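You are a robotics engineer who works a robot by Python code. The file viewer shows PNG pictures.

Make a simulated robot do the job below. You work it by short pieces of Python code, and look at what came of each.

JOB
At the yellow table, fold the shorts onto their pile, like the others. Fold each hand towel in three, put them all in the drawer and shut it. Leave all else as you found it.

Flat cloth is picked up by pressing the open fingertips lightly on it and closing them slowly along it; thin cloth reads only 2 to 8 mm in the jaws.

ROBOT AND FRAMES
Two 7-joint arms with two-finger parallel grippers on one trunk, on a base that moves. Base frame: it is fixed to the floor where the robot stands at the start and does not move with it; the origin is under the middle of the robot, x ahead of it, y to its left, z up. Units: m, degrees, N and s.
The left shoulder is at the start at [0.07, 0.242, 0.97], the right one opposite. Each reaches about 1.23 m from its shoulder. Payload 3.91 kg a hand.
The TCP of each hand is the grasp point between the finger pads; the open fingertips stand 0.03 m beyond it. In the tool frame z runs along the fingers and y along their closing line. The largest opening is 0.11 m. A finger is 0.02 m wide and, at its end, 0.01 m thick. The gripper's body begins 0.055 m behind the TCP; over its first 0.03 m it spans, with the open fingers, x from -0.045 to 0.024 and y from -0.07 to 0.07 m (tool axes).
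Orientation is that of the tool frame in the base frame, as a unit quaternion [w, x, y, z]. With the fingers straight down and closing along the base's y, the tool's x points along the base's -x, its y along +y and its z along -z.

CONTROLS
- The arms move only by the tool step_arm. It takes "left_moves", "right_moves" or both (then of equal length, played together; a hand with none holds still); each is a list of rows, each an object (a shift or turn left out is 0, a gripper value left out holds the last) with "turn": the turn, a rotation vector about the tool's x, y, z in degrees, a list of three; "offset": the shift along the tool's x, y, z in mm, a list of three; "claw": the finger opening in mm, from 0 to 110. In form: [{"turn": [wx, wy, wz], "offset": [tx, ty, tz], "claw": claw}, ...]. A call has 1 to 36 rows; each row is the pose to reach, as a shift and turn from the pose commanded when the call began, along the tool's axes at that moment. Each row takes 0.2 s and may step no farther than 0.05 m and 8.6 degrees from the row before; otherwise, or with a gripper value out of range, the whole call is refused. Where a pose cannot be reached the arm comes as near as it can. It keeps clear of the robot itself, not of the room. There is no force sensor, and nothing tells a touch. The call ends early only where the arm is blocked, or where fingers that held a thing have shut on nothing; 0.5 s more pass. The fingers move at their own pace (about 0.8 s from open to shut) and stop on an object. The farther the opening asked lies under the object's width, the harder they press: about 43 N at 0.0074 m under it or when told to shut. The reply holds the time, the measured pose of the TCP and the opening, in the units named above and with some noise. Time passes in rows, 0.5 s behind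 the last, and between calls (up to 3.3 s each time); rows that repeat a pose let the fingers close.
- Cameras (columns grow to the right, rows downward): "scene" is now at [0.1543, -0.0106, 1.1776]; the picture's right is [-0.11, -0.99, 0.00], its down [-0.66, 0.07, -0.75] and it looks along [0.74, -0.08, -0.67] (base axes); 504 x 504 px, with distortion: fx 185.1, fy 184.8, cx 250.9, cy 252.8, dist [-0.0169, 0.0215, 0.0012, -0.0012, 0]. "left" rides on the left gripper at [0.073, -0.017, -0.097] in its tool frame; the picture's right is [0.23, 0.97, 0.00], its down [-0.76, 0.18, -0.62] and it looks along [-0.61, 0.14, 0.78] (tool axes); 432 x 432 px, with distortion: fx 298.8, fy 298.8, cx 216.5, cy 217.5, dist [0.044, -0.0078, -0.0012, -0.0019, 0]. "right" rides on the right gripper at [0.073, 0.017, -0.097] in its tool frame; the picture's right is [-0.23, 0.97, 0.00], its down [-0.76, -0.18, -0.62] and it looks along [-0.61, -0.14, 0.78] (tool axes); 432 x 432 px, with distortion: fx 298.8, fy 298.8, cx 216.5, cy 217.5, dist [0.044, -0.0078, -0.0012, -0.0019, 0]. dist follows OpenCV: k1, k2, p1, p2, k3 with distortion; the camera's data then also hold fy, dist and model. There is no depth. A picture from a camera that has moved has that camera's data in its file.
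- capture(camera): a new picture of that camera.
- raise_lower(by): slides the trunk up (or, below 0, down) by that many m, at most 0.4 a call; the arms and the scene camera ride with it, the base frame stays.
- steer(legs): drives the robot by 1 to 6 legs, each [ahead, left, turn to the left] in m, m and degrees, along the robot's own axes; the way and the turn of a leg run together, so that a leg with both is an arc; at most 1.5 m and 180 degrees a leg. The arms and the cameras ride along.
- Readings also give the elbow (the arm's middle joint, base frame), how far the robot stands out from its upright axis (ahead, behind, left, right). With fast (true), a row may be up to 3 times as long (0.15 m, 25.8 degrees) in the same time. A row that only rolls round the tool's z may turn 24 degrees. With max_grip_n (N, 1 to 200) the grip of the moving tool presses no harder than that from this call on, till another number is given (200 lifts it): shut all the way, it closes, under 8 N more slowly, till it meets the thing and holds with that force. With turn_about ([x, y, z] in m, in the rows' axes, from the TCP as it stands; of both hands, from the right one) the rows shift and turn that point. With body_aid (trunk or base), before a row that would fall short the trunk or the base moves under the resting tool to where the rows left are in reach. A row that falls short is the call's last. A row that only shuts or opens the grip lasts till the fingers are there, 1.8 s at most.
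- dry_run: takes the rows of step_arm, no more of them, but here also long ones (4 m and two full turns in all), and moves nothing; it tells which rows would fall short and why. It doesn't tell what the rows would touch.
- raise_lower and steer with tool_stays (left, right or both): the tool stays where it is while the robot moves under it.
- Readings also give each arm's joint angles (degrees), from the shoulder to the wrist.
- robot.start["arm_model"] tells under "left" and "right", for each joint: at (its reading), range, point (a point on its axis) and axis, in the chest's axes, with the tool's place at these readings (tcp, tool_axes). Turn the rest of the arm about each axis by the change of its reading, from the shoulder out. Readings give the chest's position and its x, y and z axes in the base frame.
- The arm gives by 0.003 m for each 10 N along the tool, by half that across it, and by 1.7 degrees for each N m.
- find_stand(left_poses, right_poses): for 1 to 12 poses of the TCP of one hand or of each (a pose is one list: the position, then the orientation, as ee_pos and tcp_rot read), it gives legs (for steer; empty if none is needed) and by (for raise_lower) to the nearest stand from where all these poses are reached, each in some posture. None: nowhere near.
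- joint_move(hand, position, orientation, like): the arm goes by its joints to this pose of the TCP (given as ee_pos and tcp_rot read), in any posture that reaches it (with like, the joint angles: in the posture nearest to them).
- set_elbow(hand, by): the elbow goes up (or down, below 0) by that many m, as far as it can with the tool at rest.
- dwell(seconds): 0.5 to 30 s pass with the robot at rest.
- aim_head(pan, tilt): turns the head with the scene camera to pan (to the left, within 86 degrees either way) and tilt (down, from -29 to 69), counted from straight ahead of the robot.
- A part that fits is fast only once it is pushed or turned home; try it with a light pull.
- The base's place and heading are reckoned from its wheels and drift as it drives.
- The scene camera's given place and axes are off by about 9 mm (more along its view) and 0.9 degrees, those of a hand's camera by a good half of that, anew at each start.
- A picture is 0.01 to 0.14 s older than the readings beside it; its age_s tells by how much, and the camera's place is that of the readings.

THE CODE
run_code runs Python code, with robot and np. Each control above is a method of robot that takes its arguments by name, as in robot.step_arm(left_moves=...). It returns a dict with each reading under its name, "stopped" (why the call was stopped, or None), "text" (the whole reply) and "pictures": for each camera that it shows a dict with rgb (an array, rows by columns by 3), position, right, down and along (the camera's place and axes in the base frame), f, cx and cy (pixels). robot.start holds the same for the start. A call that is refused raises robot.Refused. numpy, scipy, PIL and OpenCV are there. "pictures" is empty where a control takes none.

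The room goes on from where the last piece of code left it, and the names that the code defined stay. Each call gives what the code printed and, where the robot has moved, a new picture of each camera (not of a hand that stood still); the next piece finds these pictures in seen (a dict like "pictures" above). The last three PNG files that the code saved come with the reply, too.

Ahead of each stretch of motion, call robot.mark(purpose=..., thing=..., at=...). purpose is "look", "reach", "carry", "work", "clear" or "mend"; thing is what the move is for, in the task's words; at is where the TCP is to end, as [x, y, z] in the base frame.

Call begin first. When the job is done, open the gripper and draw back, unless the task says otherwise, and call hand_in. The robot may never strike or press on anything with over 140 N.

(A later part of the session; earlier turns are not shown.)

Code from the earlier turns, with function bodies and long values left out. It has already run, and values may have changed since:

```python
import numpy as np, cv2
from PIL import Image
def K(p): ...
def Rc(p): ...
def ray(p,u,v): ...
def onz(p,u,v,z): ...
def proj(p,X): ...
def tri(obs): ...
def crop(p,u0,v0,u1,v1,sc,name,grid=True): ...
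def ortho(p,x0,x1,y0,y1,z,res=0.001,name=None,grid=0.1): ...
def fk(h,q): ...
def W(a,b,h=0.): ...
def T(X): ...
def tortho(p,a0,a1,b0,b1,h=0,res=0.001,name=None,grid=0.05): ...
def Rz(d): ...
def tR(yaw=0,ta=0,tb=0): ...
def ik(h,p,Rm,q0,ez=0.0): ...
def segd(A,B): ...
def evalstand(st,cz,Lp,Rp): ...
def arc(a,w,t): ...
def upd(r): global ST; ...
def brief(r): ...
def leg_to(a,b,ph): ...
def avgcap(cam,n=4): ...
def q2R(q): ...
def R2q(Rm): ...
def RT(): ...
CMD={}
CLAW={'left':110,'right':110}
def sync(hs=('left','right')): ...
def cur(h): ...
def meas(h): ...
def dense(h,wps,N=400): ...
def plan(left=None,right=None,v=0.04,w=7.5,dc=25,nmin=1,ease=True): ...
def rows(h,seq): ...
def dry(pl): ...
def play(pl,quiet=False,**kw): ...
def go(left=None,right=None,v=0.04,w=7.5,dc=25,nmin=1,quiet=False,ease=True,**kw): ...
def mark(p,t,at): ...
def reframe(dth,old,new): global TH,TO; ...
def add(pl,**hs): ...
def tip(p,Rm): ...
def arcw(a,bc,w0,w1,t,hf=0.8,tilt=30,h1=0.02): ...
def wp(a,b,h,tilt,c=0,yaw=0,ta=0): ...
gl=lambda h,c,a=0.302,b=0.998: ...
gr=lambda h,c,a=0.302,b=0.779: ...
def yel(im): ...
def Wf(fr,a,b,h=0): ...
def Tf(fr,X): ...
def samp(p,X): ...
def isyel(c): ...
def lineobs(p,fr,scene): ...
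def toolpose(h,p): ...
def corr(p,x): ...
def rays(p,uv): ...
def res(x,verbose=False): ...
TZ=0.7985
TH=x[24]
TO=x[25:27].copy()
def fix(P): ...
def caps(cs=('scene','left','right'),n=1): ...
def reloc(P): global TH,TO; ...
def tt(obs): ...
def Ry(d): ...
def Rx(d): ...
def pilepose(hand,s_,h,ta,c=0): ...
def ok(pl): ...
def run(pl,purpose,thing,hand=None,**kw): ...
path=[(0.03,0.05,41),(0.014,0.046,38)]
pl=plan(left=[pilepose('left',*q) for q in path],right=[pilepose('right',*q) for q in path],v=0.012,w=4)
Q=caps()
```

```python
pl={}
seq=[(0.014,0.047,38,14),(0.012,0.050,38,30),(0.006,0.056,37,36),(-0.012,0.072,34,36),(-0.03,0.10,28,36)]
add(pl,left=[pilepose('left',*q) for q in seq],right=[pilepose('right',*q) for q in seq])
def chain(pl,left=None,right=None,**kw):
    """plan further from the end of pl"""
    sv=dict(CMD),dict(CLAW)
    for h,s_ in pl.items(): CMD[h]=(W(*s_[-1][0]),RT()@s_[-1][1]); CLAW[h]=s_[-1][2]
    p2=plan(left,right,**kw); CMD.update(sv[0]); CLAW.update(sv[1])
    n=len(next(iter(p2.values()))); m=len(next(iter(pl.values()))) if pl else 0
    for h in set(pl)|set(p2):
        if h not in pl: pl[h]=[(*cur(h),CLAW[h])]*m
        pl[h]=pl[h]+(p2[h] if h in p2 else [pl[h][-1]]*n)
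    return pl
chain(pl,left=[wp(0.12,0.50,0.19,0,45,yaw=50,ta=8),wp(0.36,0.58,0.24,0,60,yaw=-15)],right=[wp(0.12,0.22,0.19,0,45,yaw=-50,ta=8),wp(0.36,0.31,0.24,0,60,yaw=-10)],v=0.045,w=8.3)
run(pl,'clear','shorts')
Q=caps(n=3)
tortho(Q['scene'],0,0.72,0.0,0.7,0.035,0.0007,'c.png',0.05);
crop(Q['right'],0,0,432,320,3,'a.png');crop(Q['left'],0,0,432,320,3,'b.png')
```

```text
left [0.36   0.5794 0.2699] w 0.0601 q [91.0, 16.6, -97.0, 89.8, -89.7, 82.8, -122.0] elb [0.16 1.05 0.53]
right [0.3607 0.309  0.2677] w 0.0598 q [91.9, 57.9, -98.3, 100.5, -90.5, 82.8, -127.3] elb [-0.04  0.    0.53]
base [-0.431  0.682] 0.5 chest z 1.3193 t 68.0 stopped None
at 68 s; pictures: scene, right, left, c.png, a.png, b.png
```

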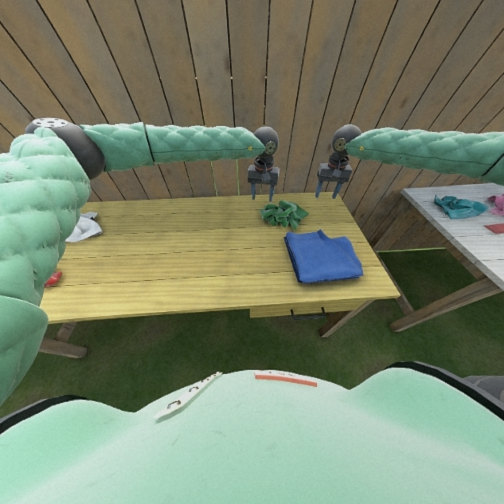

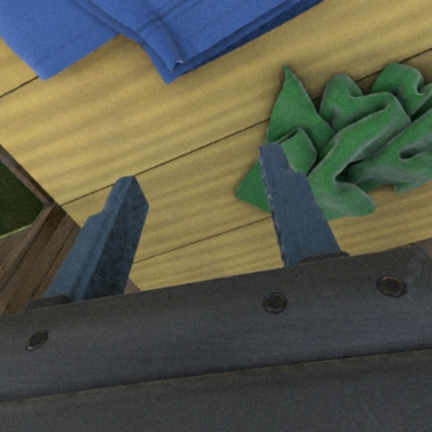

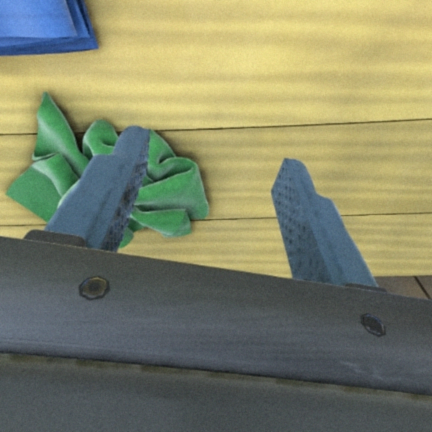

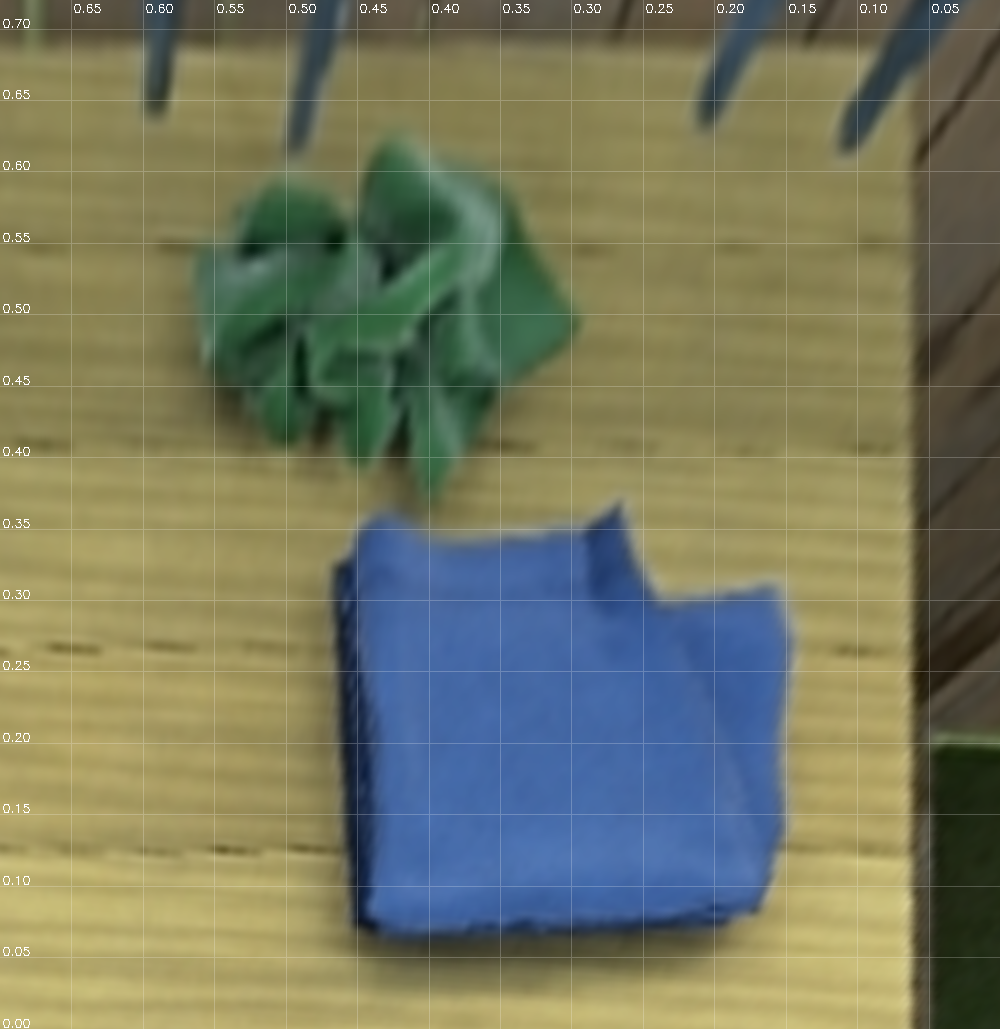

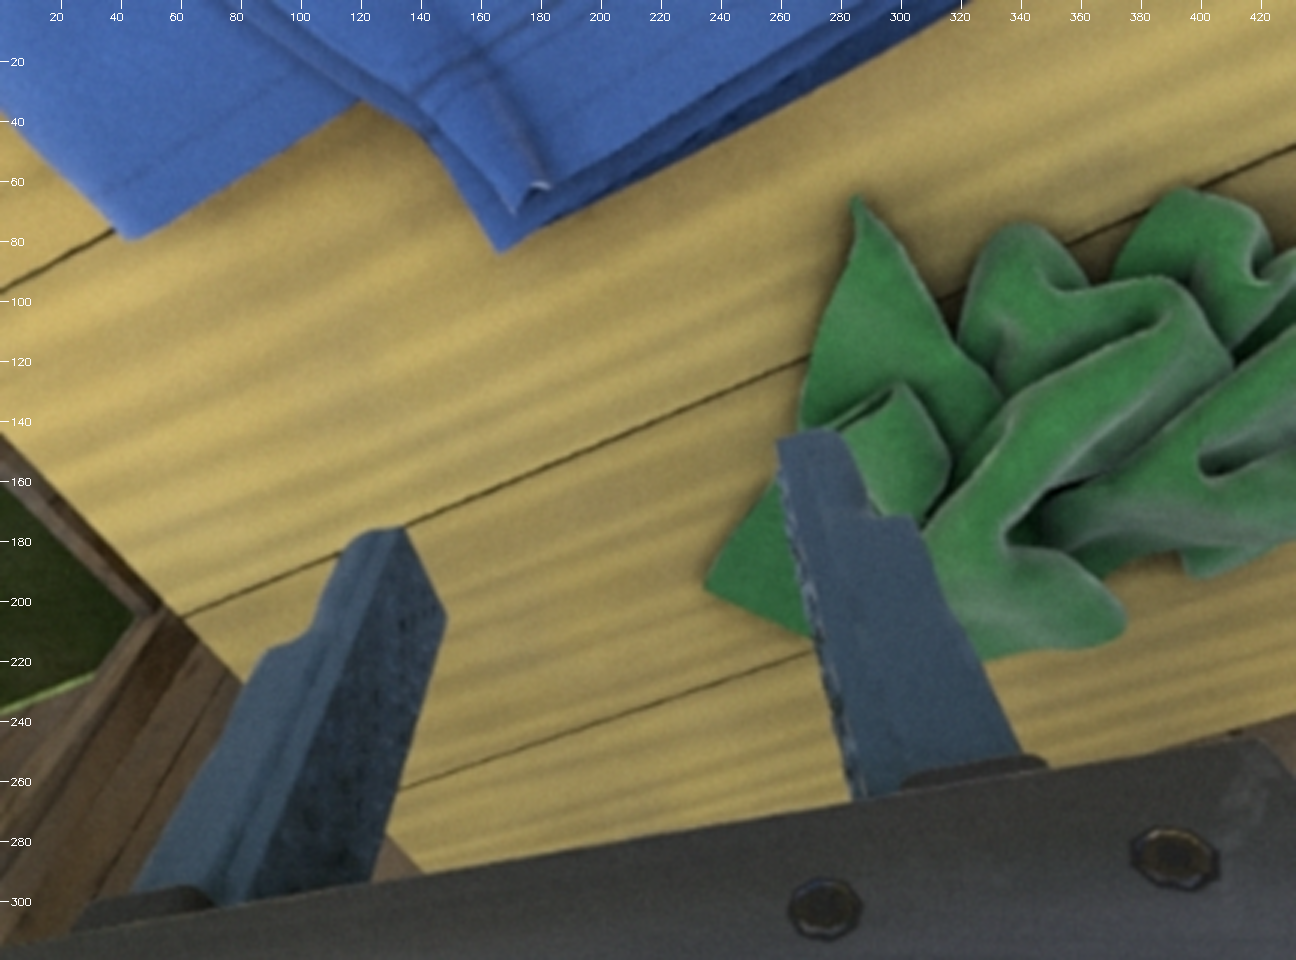

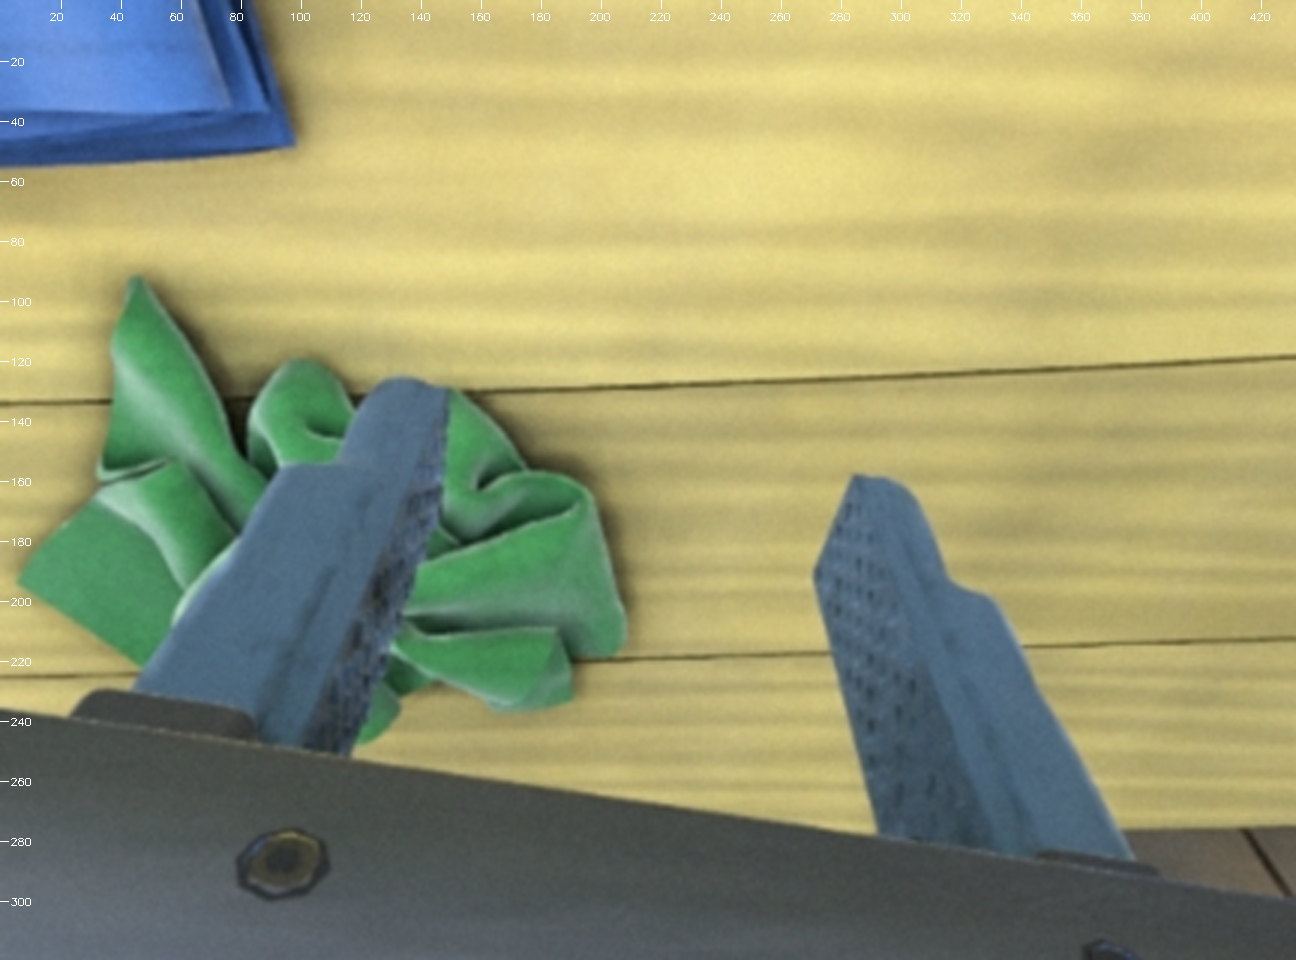

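```python
G0=Q
print('C1',tt([(Q['left'],5.5,192),(Q['right'],234.5,194.5)]))
print('C2',tt([(Q['left'],45,91.5),(Q['right'],285,64.5)]))
print('pleat apex',tt([(Q['left'],57,152.5),(Q['right'],299,127.5)]))
print('pleat back',tt([(Q['left'],32,157),(Q['right'],266,142)]))
tortho(Q['left'],0.34,0.70,0.24,0.62,0.01,0.0004,'a.png',0.02);
tortho(Q['right'],0.34,0.70,0.24,0.62,0.01,0.0004,'b.png',0.02);
```

```text
C1 (array([0.527, 0.276, 0.003]), [array([0. , 0.1]), array([-0.1, -0.1])])
C2 (array([0.392, 0.388, 0.008]), [array([-0.1, -0.5]), array([0.1, 0.5])])
pleat apex (array([0.457, 0.383, 0.025]), [array([-0. , -0.2]), array([0.1, 0.2])])
pleat back (array([0.467, 0.342, 0.012]), [array([-0.4, -1.7]), array([0.6, 1.6])])
at 68 s; pictures: a.png, b.png
```

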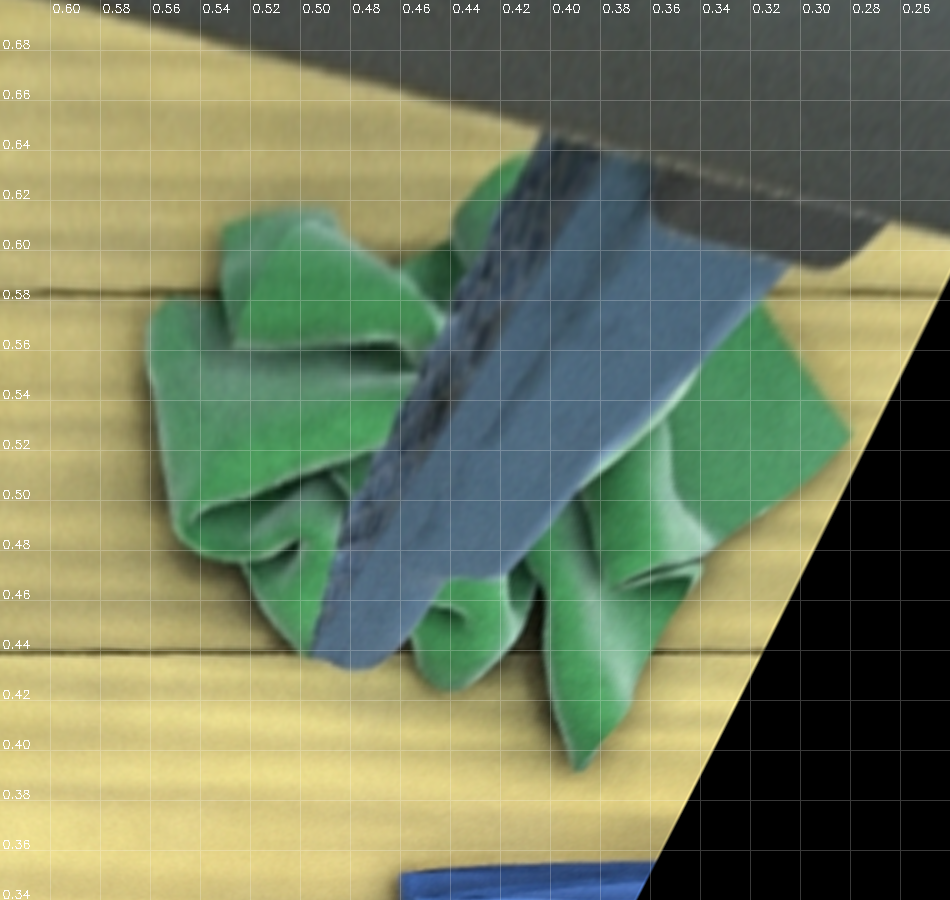

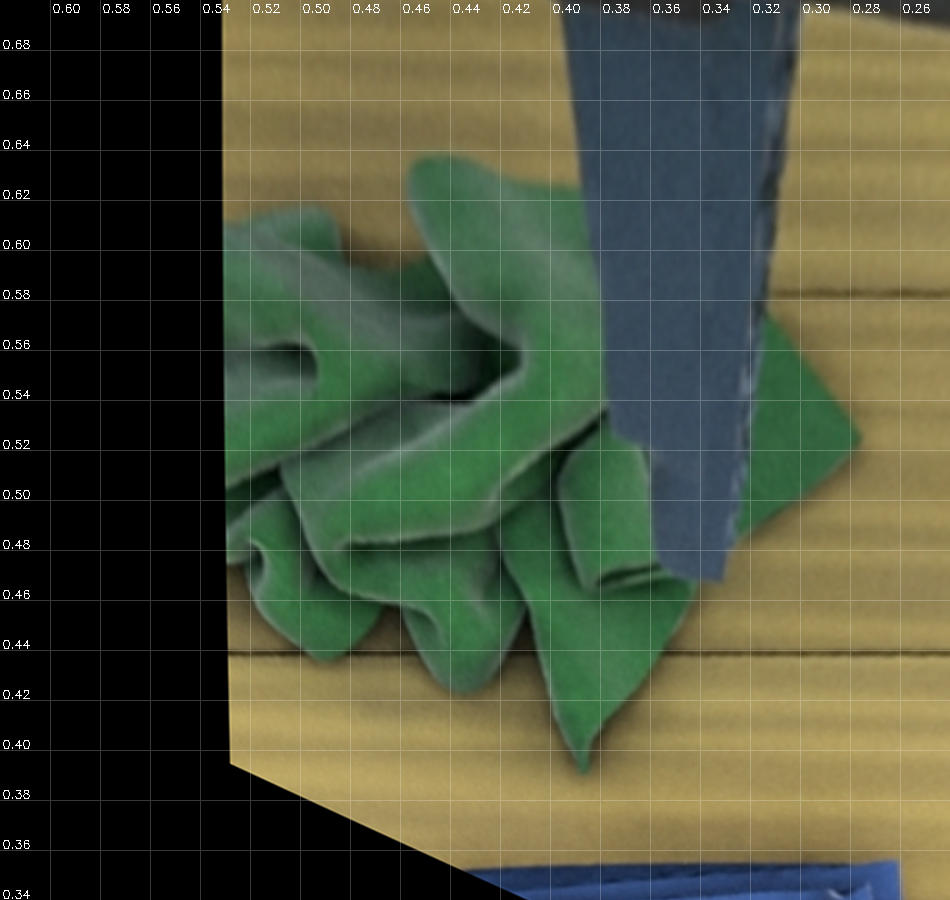

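```python
def pinchpos(c,e,n,de=0.02,dn=0.013):
    e=np.array(e,float);n=np.array(n,float); e/=np.linalg.norm(e); n/=np.linalg.norm(n)
    return np.array(c[:2])+de*e+dn*n,n
p,nn=pinchpos((0.527,0.276),(-0.62,0.78),(0.78,0.62)); print(p)
yR=-51.5
pl=plan(right=[wp(p[0]-0.02,p[1],0.09,0,50,yaw=yR),wp(p[0],p[1],0.02,0,50,yaw=yR)],left=[wp(0.37,0.58,0.2,0,45,yaw=50),wp(0.38,0.56,0.17,0,42,yaw=80)],v=0.04,w=8.3)
add(pl,right=[wp(p[0],p[1],h,0,50,yaw=yR) for h in(0.009,0.002,-0.0015)],left=[(None,None,None)]*3)
run(pl,'reach','green hand towel','right')
Q=caps(('right','left'))
tortho(Q['right'],0.46,0.62,0.22,0.40,0.002,0.0002,'a.png',0.02);
print(cur('right')[0])
```

```text
[0.52473182 0.29974564]
left [0.3794 0.5598 0.2009] w 0.0431 q [87.9, 13.0, -99.8, 83.6, -91.7, 79.3, -29.2] elb [0.17 1.01 0.49]
right [0.5255 0.2999 0.0343] w 0.0508 q [77.3, 38.1, -100.4, 61.9, -90.6, 68.0, -103.7] elb [0.07 0.14 0.41]
base [-0.431  0.682] 0.5 chest z 1.3145 t 71.5 stopped None
[0.52473182 0.29974564 0.0285    ]
at 72 s; pictures: scene, right, left, a.png
```

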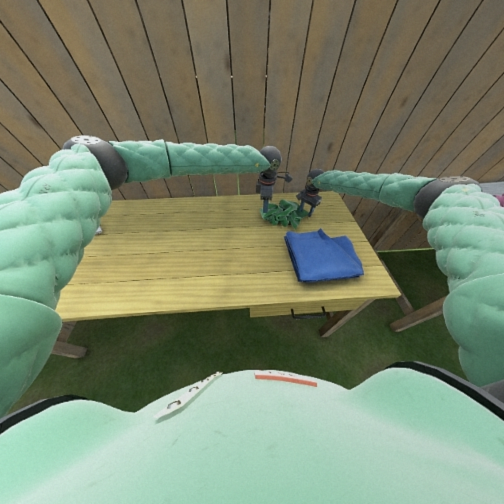

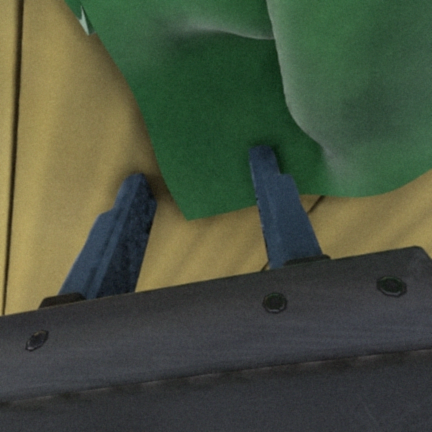

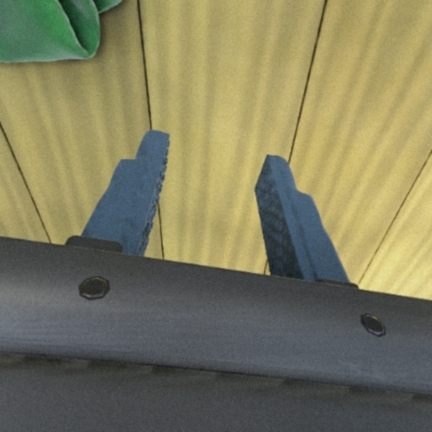

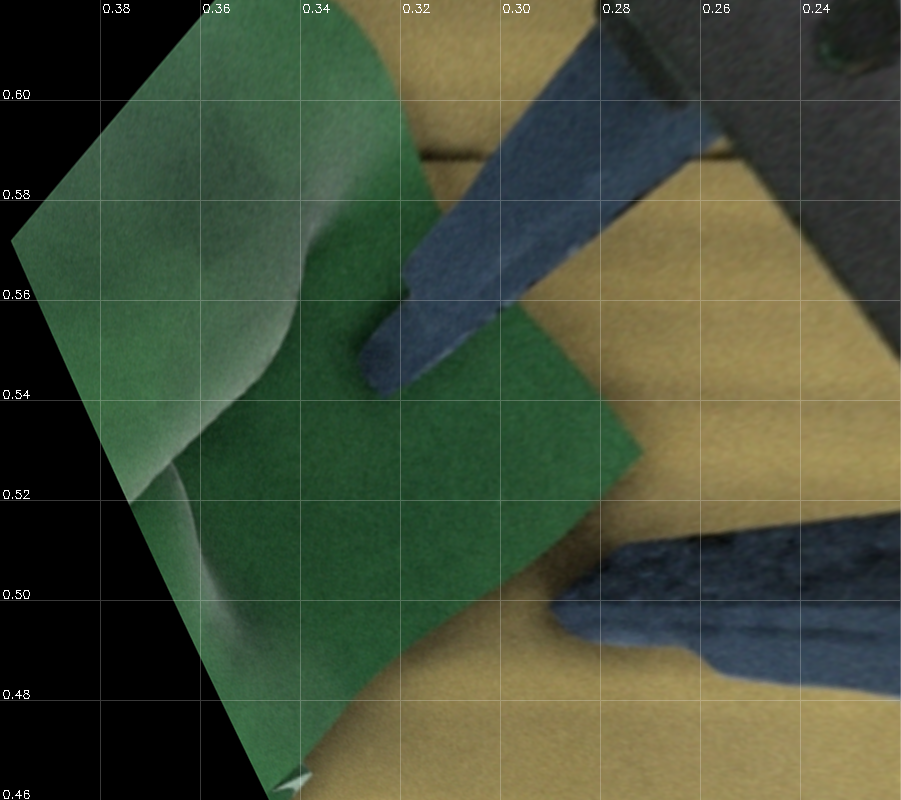

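```python
def closing(h,shift,n=8,dz=0.0,tail=1):
    p0,R0=cur(h); c0=CLAW[h]; sh=np.array([shift[0],shift[1],0.])
    return [(p0+sh*i/n+[0,0,dz],R0,c0*(1-i/n)) for i in range(1,n+1)]+[(p0+sh+[0,0,dz],R0,0)]*tail
pl={'right':closing('right',nn*0.010,dz=0.0015)}
run(pl,'work','green hand towel')
```

```text
left [0.38   0.5593 0.2003] w 0.0431 q [87.8, 12.9, -99.7, 83.5, -91.7, 79.3, -29.3] elb [0.17 1.01 0.49]
right [0.5328 0.3051 0.0347] w 0.0084 q [77.4, 36.7, -100.4, 60.0, -90.4, 68.9, -104.1] elb [0.08 0.15 0.41]
base [-0.431  0.682] 0.5 chest z 1.3143 t 73.5 stopped None
at 74 s; pictures: scene, right
```

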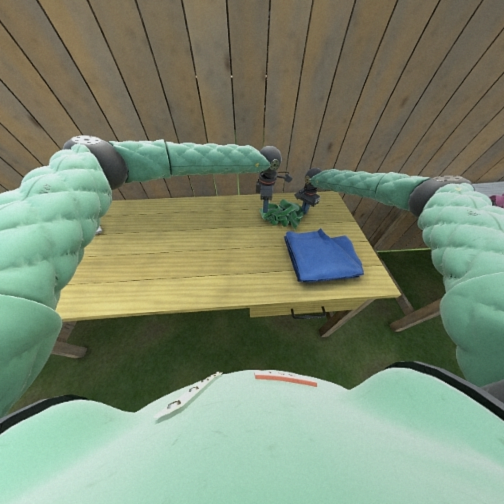

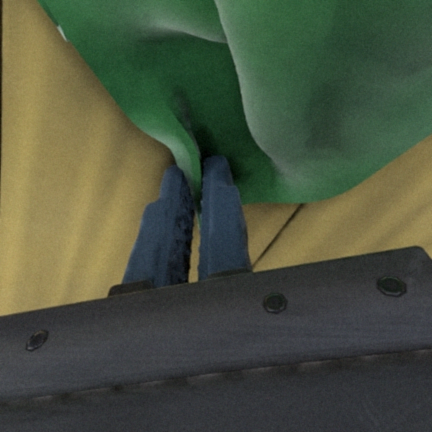

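```python
pl=plan(right=[wp(0.545,0.29,0.045,5,0,yaw=-58),wp(0.55,0.275,0.07,14,0,yaw=-65)],left=[wp(0.405,0.44,0.12,-4,42,yaw=88),wp(0.412,0.39,0.055,-6,42,yaw=90)],v=0.035)
run(pl,'reach','green hand towel','left')
Q=caps(('right','left'))
tortho(Q['left'],0.33,0.51,0.28,0.46,0.008,0.0002,'a.png',0.02);
```

```text
left [0.4129 0.3926 0.0854] w 0.0431 q [78.3, -5.4, -99.4, 57.9, -93.6, 71.0, -25.9] elb [0.16 0.84 0.4 ]
right [0.5495 0.2669 0.098 ] w 0.0062 q [77.5, 40.5, -92.8, 56.8, -78.3, 71.4, -102.1] elb [0.06 0.12 0.42]
base [-0.431  0.682] 0.5 chest z 1.3155 t 76.3 stopped None
at 77 s; pictures: scene, right, left, a.png
```

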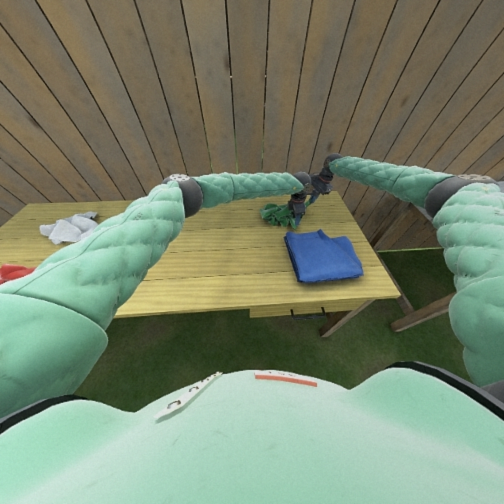

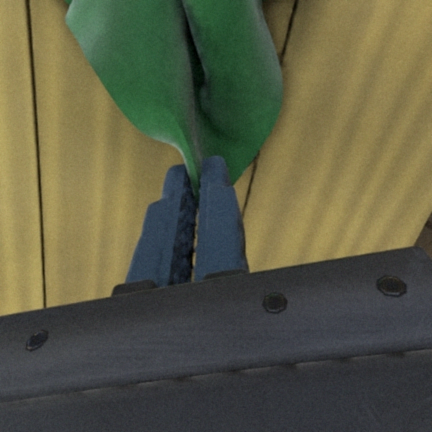

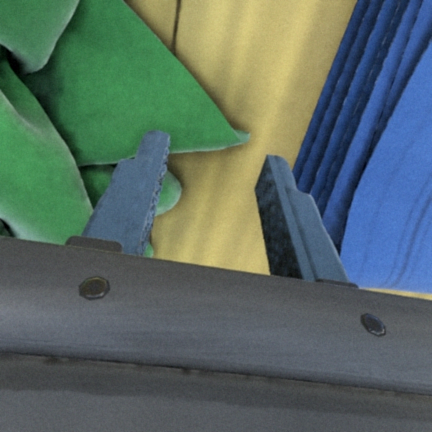

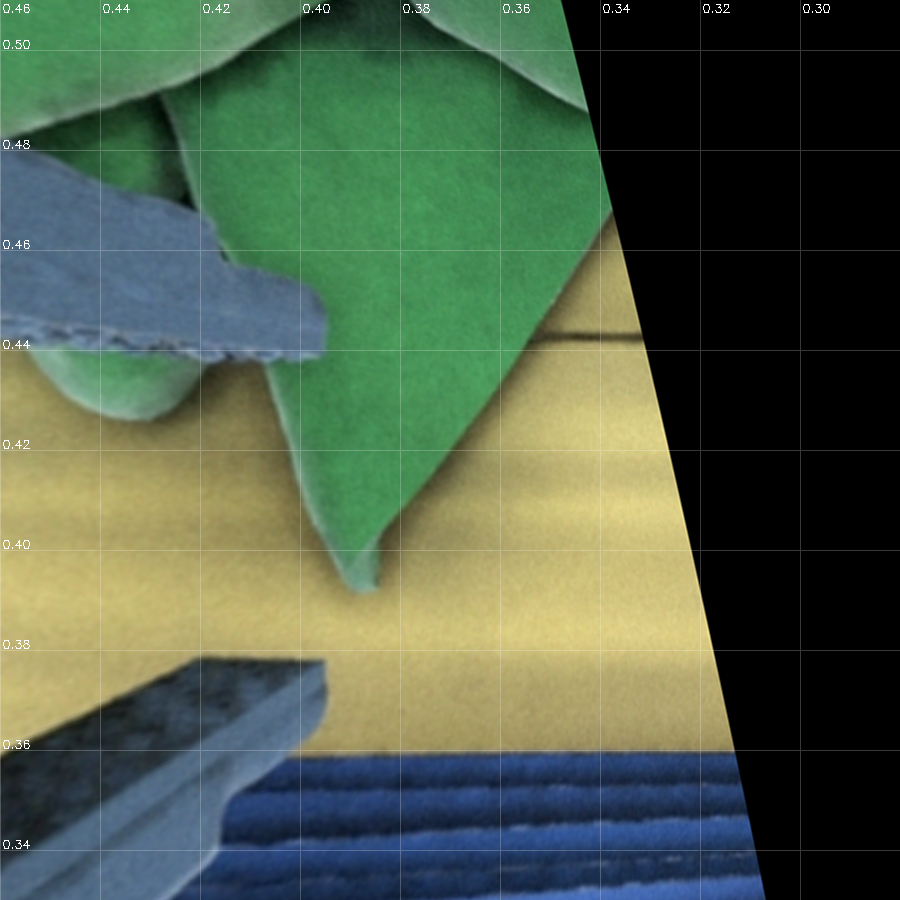

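```python
pl={}
add(pl,left=[wp(0.416,0.383,h,t,44,yaw=90) for h,t in((0.03,-5),(0.012,-4),(0.004,-4),(0.001,-4),(0.001,-4))])
add(pl,left=[wp(0.416,0.383,0.001,-4,44*(1-i/8),yaw=90) for i in list(range(1,9))+[8,8]])
run(pl,'reach','green hand towel','left')
```

```text
left [0.4182 0.3842 0.0372] w 0.0062 q [75.3, -9.1, -101.3, 50.5, -94.8, 69.8, -28.8] elb [0.14 0.81 0.38]
right [0.5496 0.2673 0.0983] w 0.0062 q [77.5, 40.2, -93.1, 56.3, -78.0, 71.2, -102.4] elb [0.06 0.12 0.42]
base [-0.431  0.682] 0.5 chest z 1.3172 t 84.8 stopped None
at 85 s; pictures: scene, left
```

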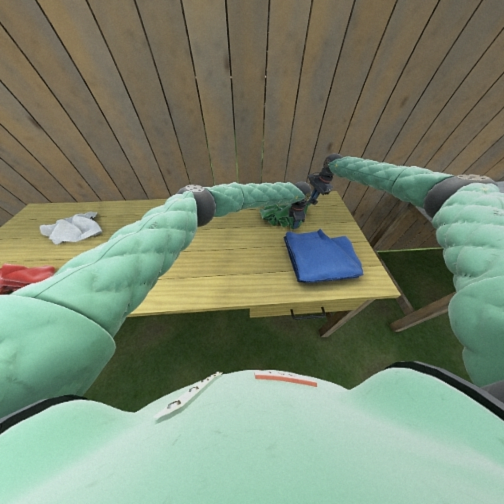

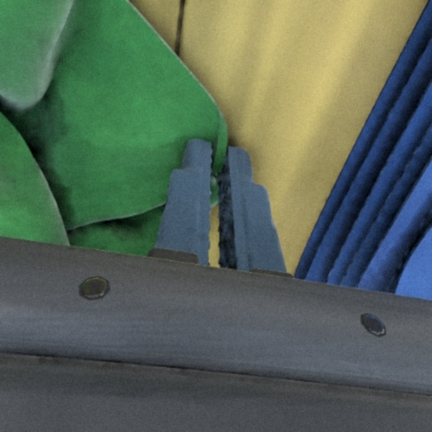

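```python
def hp(hand,a,b,h,ta=0,c=0,lean=8,py=0):
    Rm=Rz(py)@Ry(-ta)@(tR(90,0,-lean) if hand=='left' else tR(-90,0,lean))
    return (tip([a,b,h],Rm),Rm,c)
def pair(a,b,h,sp,ta=0,c=0,lean=8,py=0):
    u=Rz(py)[:,1]*sp/2
    return hp('left',a+u[0],b+u[1],h,ta,c,lean,py),hp('right',a-u[0],b-u[1],h,ta,c,lean,py)
def pplan(lst,pl=None,**kw):
    L=[x_[0] for x_ in lst];R=[x_[1] for x_ in lst]
    return plan(L,R,**kw) if pl is None else chain(pl,L,R,**kw)
lst=[(hp('left',0.43,0.45,0.11),wp(0.55,0.285,0.14,12,0,yaw=-72)),pair(0.50,0.47,0.30,0.21,0,py=12),pair(0.47,0.62,0.48,0.22,10),pair(0.42,0.78,0.58,0.22,18)]
pl=pplan(lst,v=0.04)
run(pl,'carry','green hand towel')
Q=caps()
crop(Q['scene'],140,40,340,300,5,'a.png')
```

```text
left [0.4082 0.8931 0.6099] w 0.0028 q [107.1, 44.7, -83.4, 96.2, -85.7, 89.2, -38.6] elb [0.02 1.28 0.64]
right [0.4098 0.6654 0.6086] w 0.0062 q [110.7, 29.3, -88.7, 92.0, -84.3, 85.3, -27.2] elb [0.1  0.21 0.69]
base [-0.431  0.682] 0.5 chest z 1.3174 t 90.5 stopped None
at 94 s; pictures: scene, right, left, a.png
```

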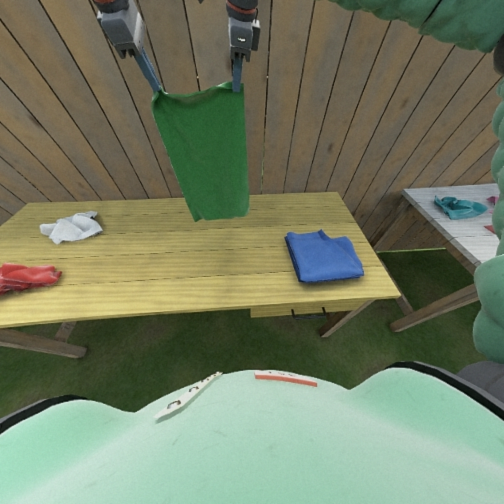

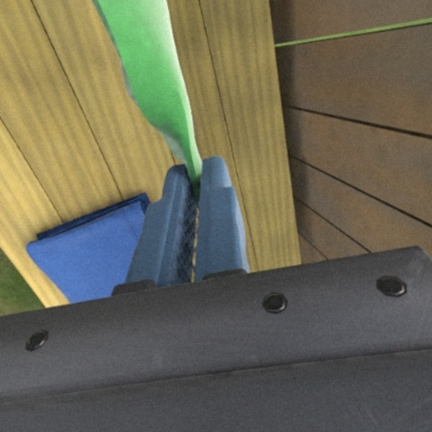

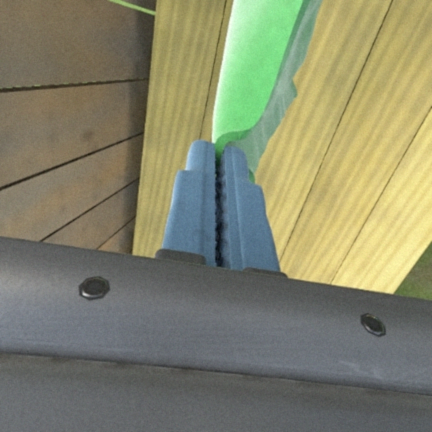

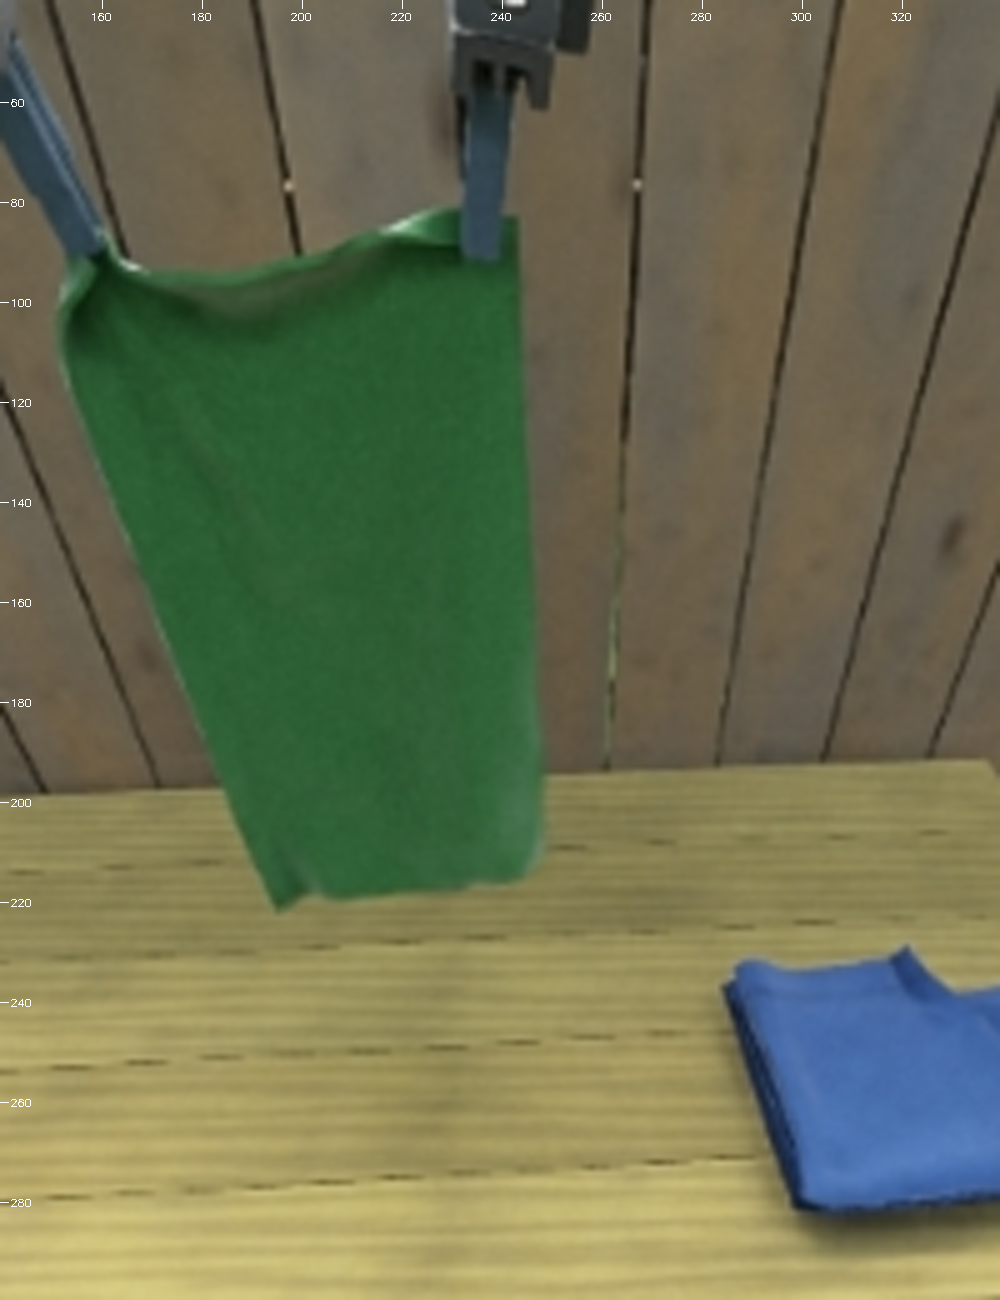

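```python
def ona(p,u,v,a):
    d=RT().T@ray(p,u,v); o=T(p['position']); return o+d*(a-o[0])/d[0]
for nm,uv in dict(tl=(160,87),tl2=(151.5,103),tr=(243,82.5),bl=(195,221.5),bm=(220,218),br=(245,215),br2=(248.5,207),midL=(172,165),midR=(246,150)).items(): print(nm,np.round(ona(Q['scene'],*uv,0.425),3))
def vortho(p,a,b0,b1,h0,h1,res=0.001,name='a.png',grid=0.05):
    hs=np.arange(h1,h0,-res);ys=np.arange(b1,b0,-res); B,H=np.meshgrid(ys,hs)
    X=Wf((TH,*TO),np.full(B.shape,a),B); X[...,2]=TZ+H
    im=np.clip(samp(p,X)[0],0,255).astype(np.uint8); ov=im.copy()
    Hs=np.arange(np.ceil(h0/grid)*grid,h1,grid);Bs=np.arange(np.ceil(b0/grid)*grid,b1,grid)
    for x_ in Hs: r=int(round((h1-x_)/res)); cv2.line(ov,(0,r),(im.shape[1],r),(255,255,255),1)
    for y in Bs: c=int(round((b1-y)/res)); cv2.line(ov,(c,0),(c,im.shape[0]),(255,255,255),1)
    im=cv2.addWeighted(ov,.22,im,.78,0)
    for x_ in Hs: r=int(round((h1-x_)/res)); cv2.putText(im,'%.2f'%x_,(2,r-2),0,.4,(255,255,255),1)
    for y in Bs: c=int(round((b1-y)/res)); cv2.putText(im,'%.2f'%y,(c+2,12),0,.4,(255,255,255),1)
    Image.fromarray(im).save(name)
vortho(Q['scene'],0.425,0.55,1.0,0,0.66,0.0007)
```

```text
tl [0.425 0.884 0.581]
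tl2 [0.425 0.922 0.546]
tr [0.425 0.648 0.591]
bl [0.425 0.906 0.072]
bm [0.425 0.779 0.087]
br [0.425 0.654 0.099]
br2 [0.425 0.636 0.147]
midL [0.425 0.925 0.361]
midR [0.425 0.643 0.407]
at 94 s; pictures: a.png
```

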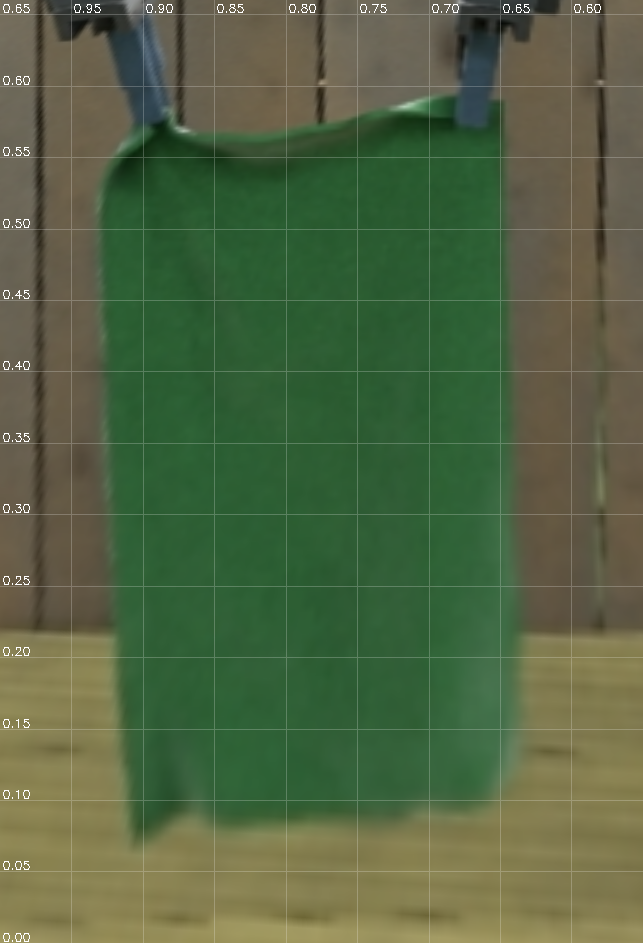

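```python
bc=0.78;sp=0.222
lst=[pair(0.55,bc,0.555,sp,18),pair(0.565,bc,0.51,sp,18),pair(0.45,bc,0.39,sp,18),pair(0.32,bc,0.265,sp,12),pair(0.20,bc,0.15,sp,0),pair(0.20,bc,0.125,sp,-8),pair(0.26,bc,0.07,sp,-20),pair(0.32,bc,0.025,sp,-30)]
pl=pplan(lst,v=0.032)
run(pl,'work','green hand towel')
Q=caps()
tortho(Q['scene'],0.05,0.72,0.5,1.1,0.004,0.0007,'a.png',0.05);
```

```text
left [0.3354 0.8949 0.051 ] w 0.0025 q [75.0, 38.1, -99.0, 81.8, -73.3, 86.2, -47.2] elb [0.07 1.23 0.4 ]
right [0.3343 0.6642 0.0496] w 0.004 q [76.0, 23.5, -100.9, 77.8, -70.3, 82.0, -37.6] elb [0.13 0.26 0.39]
base [-0.431  0.682] 0.5 chest z 1.3166 t 100.6 stopped None
at 101 s; pictures: scene, right, left, a.png
```

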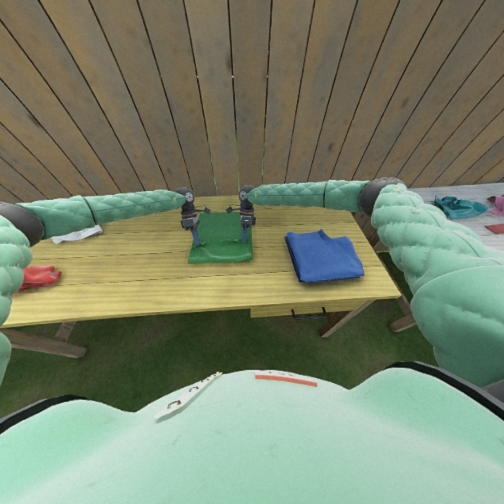

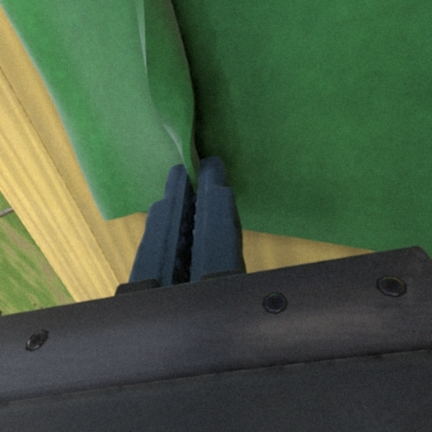

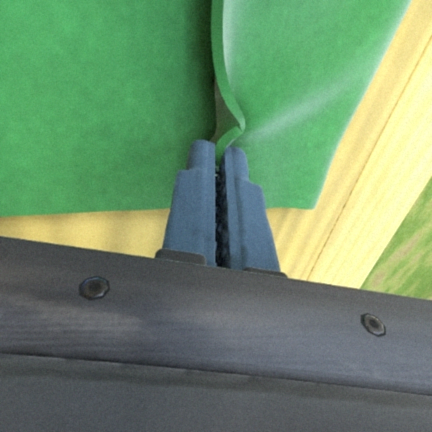

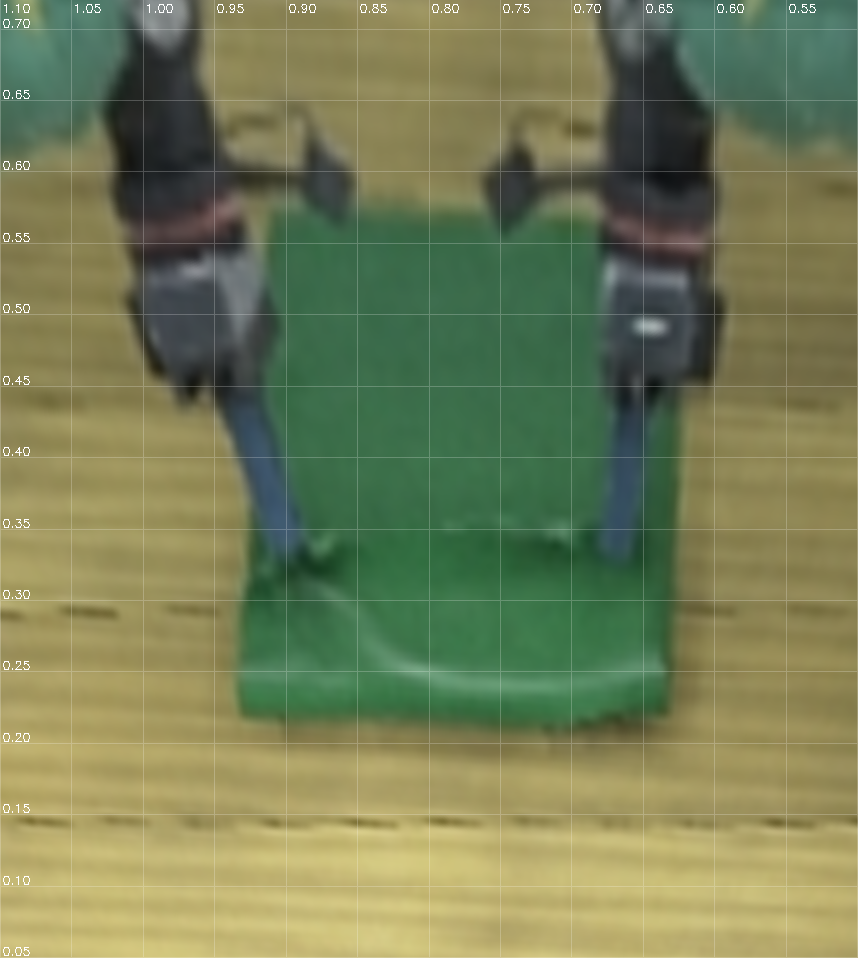

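```python
lst=[pair(0.34,0.77,0.02,sp,-33,py=-1.5),pair(0.357,0.763,0.018,sp,-35,py=-3)]
pl=pplan(lst,v=0.015)
seq=[pair(0.359,0.763,0.019,sp,-35,14,py=-3),pair(0.364,0.763,0.023,sp,-35,32,py=-3),pair(0.376,0.763,0.03,sp,-35,46,py=-3),pair(0.40,0.763,0.045,sp,-32,50,py=-3)]
add(pl,left=[q[0] for q in seq],right=[q[1] for q in seq])
run(pl,'work','green hand towel',quiet=True)
pl=pplan([pair(0.47,0.764,0.10,0.24,-15,50,py=-3),pair(0.54,0.765,0.10,0.255,0,50,lean=4,py=-3)],v=0.04)
run(pl,'reach','green hand towel')
Q=caps()
tortho(Q['scene'],0.1,0.66,0.52,1.05,0.004,0.0006,'a.png',0.05);
tortho(Q['left'],0.3,0.66,0.8,1.05,0.003,0.0004,'b.png',0.02);
tortho(Q['right'],0.3,0.66,0.5,0.75,0.003,0.0004,'c.png',0.02);
```

```text
left [0.5463 0.8937 0.1318] w 0.0502 q [82.7, 29.6, -98.3, 65.4, -88.1, 73.5, -57.5] elb [0.12 1.16 0.45]
right [0.5322 0.635  0.129 ] w 0.0502 q [84.8, 19.2, -103.0, 64.8, -85.9, 71.0, -41.8] elb [0.16 0.3  0.46]
base [-0.431  0.682] 0.5 chest z 1.3167 t 105.3 stopped None
at 105 s; pictures: scene, right, left, a.png, b.png, c.png
```

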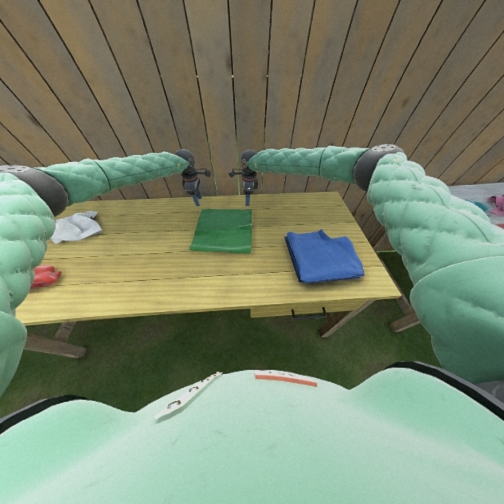

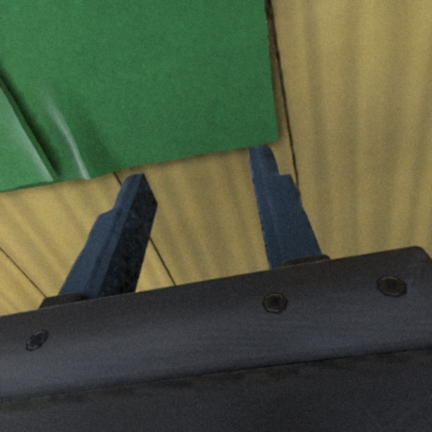

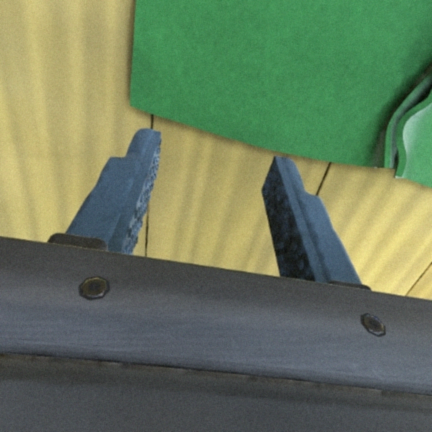

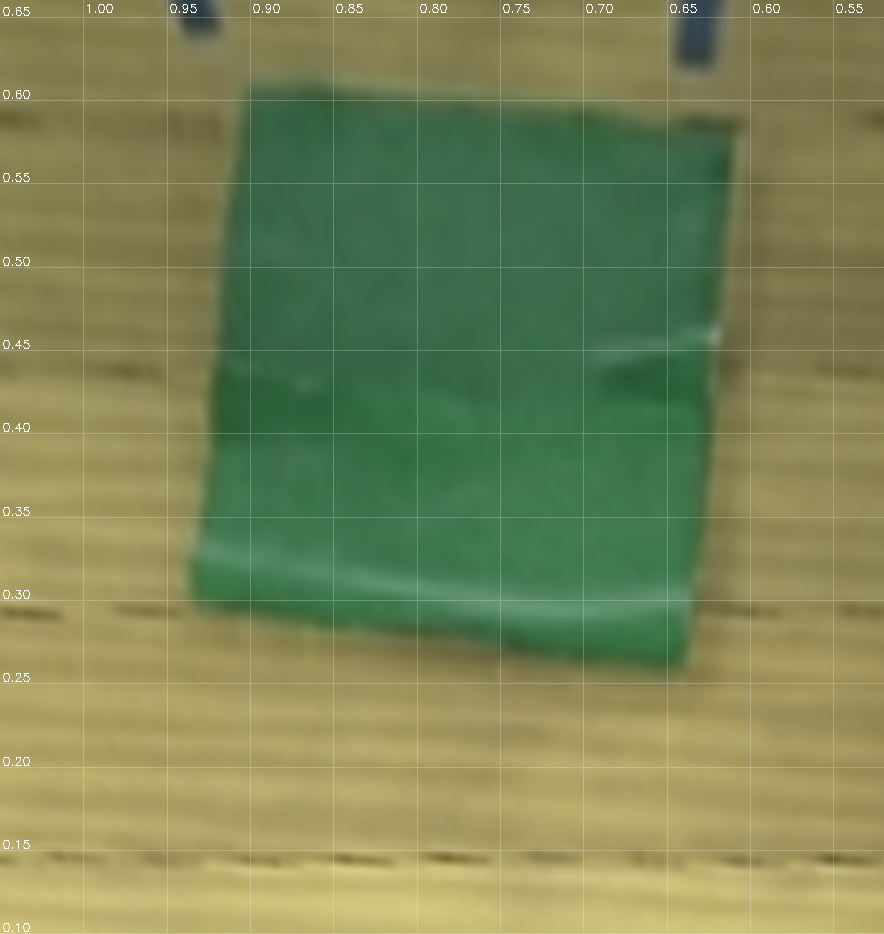

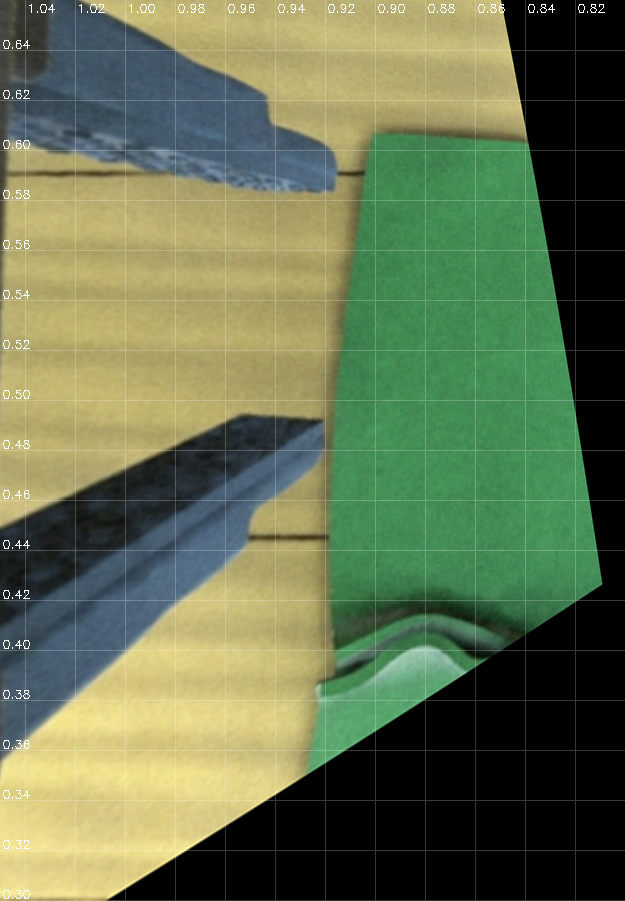

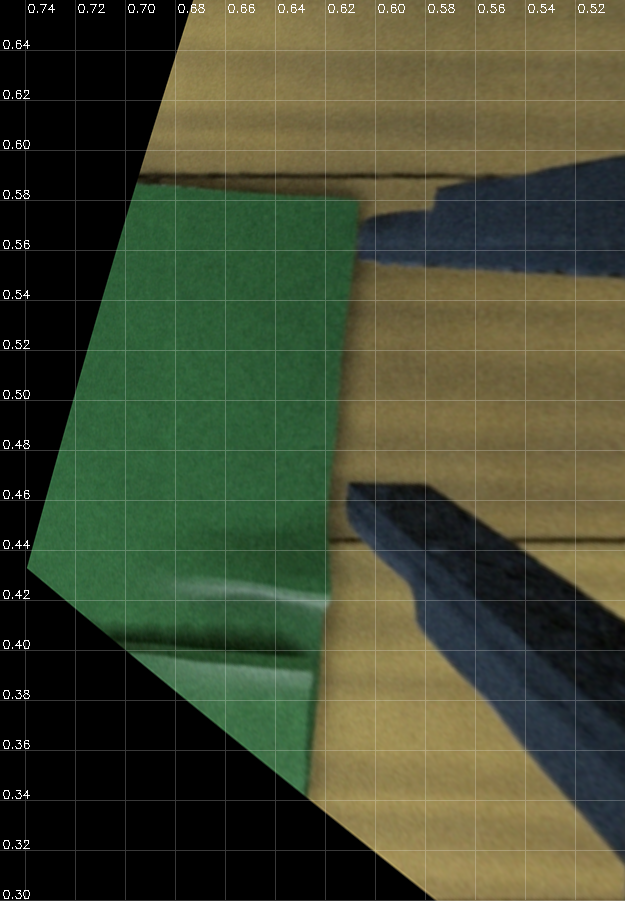

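```python
Q=caps(n=3); G1=Q
def rot90(name):
    Image.open(name).rotate(180).save(name)
crop(Q['left'],332,30,432,210,7,'a.png'); crop(Q['right'],0,40,130,210,7,'b.png'); crop(Q['scene'],180,200,265,260,14,'c.png')
```

```text
at 105 s; pictures: a.png, b.png, c.png
```

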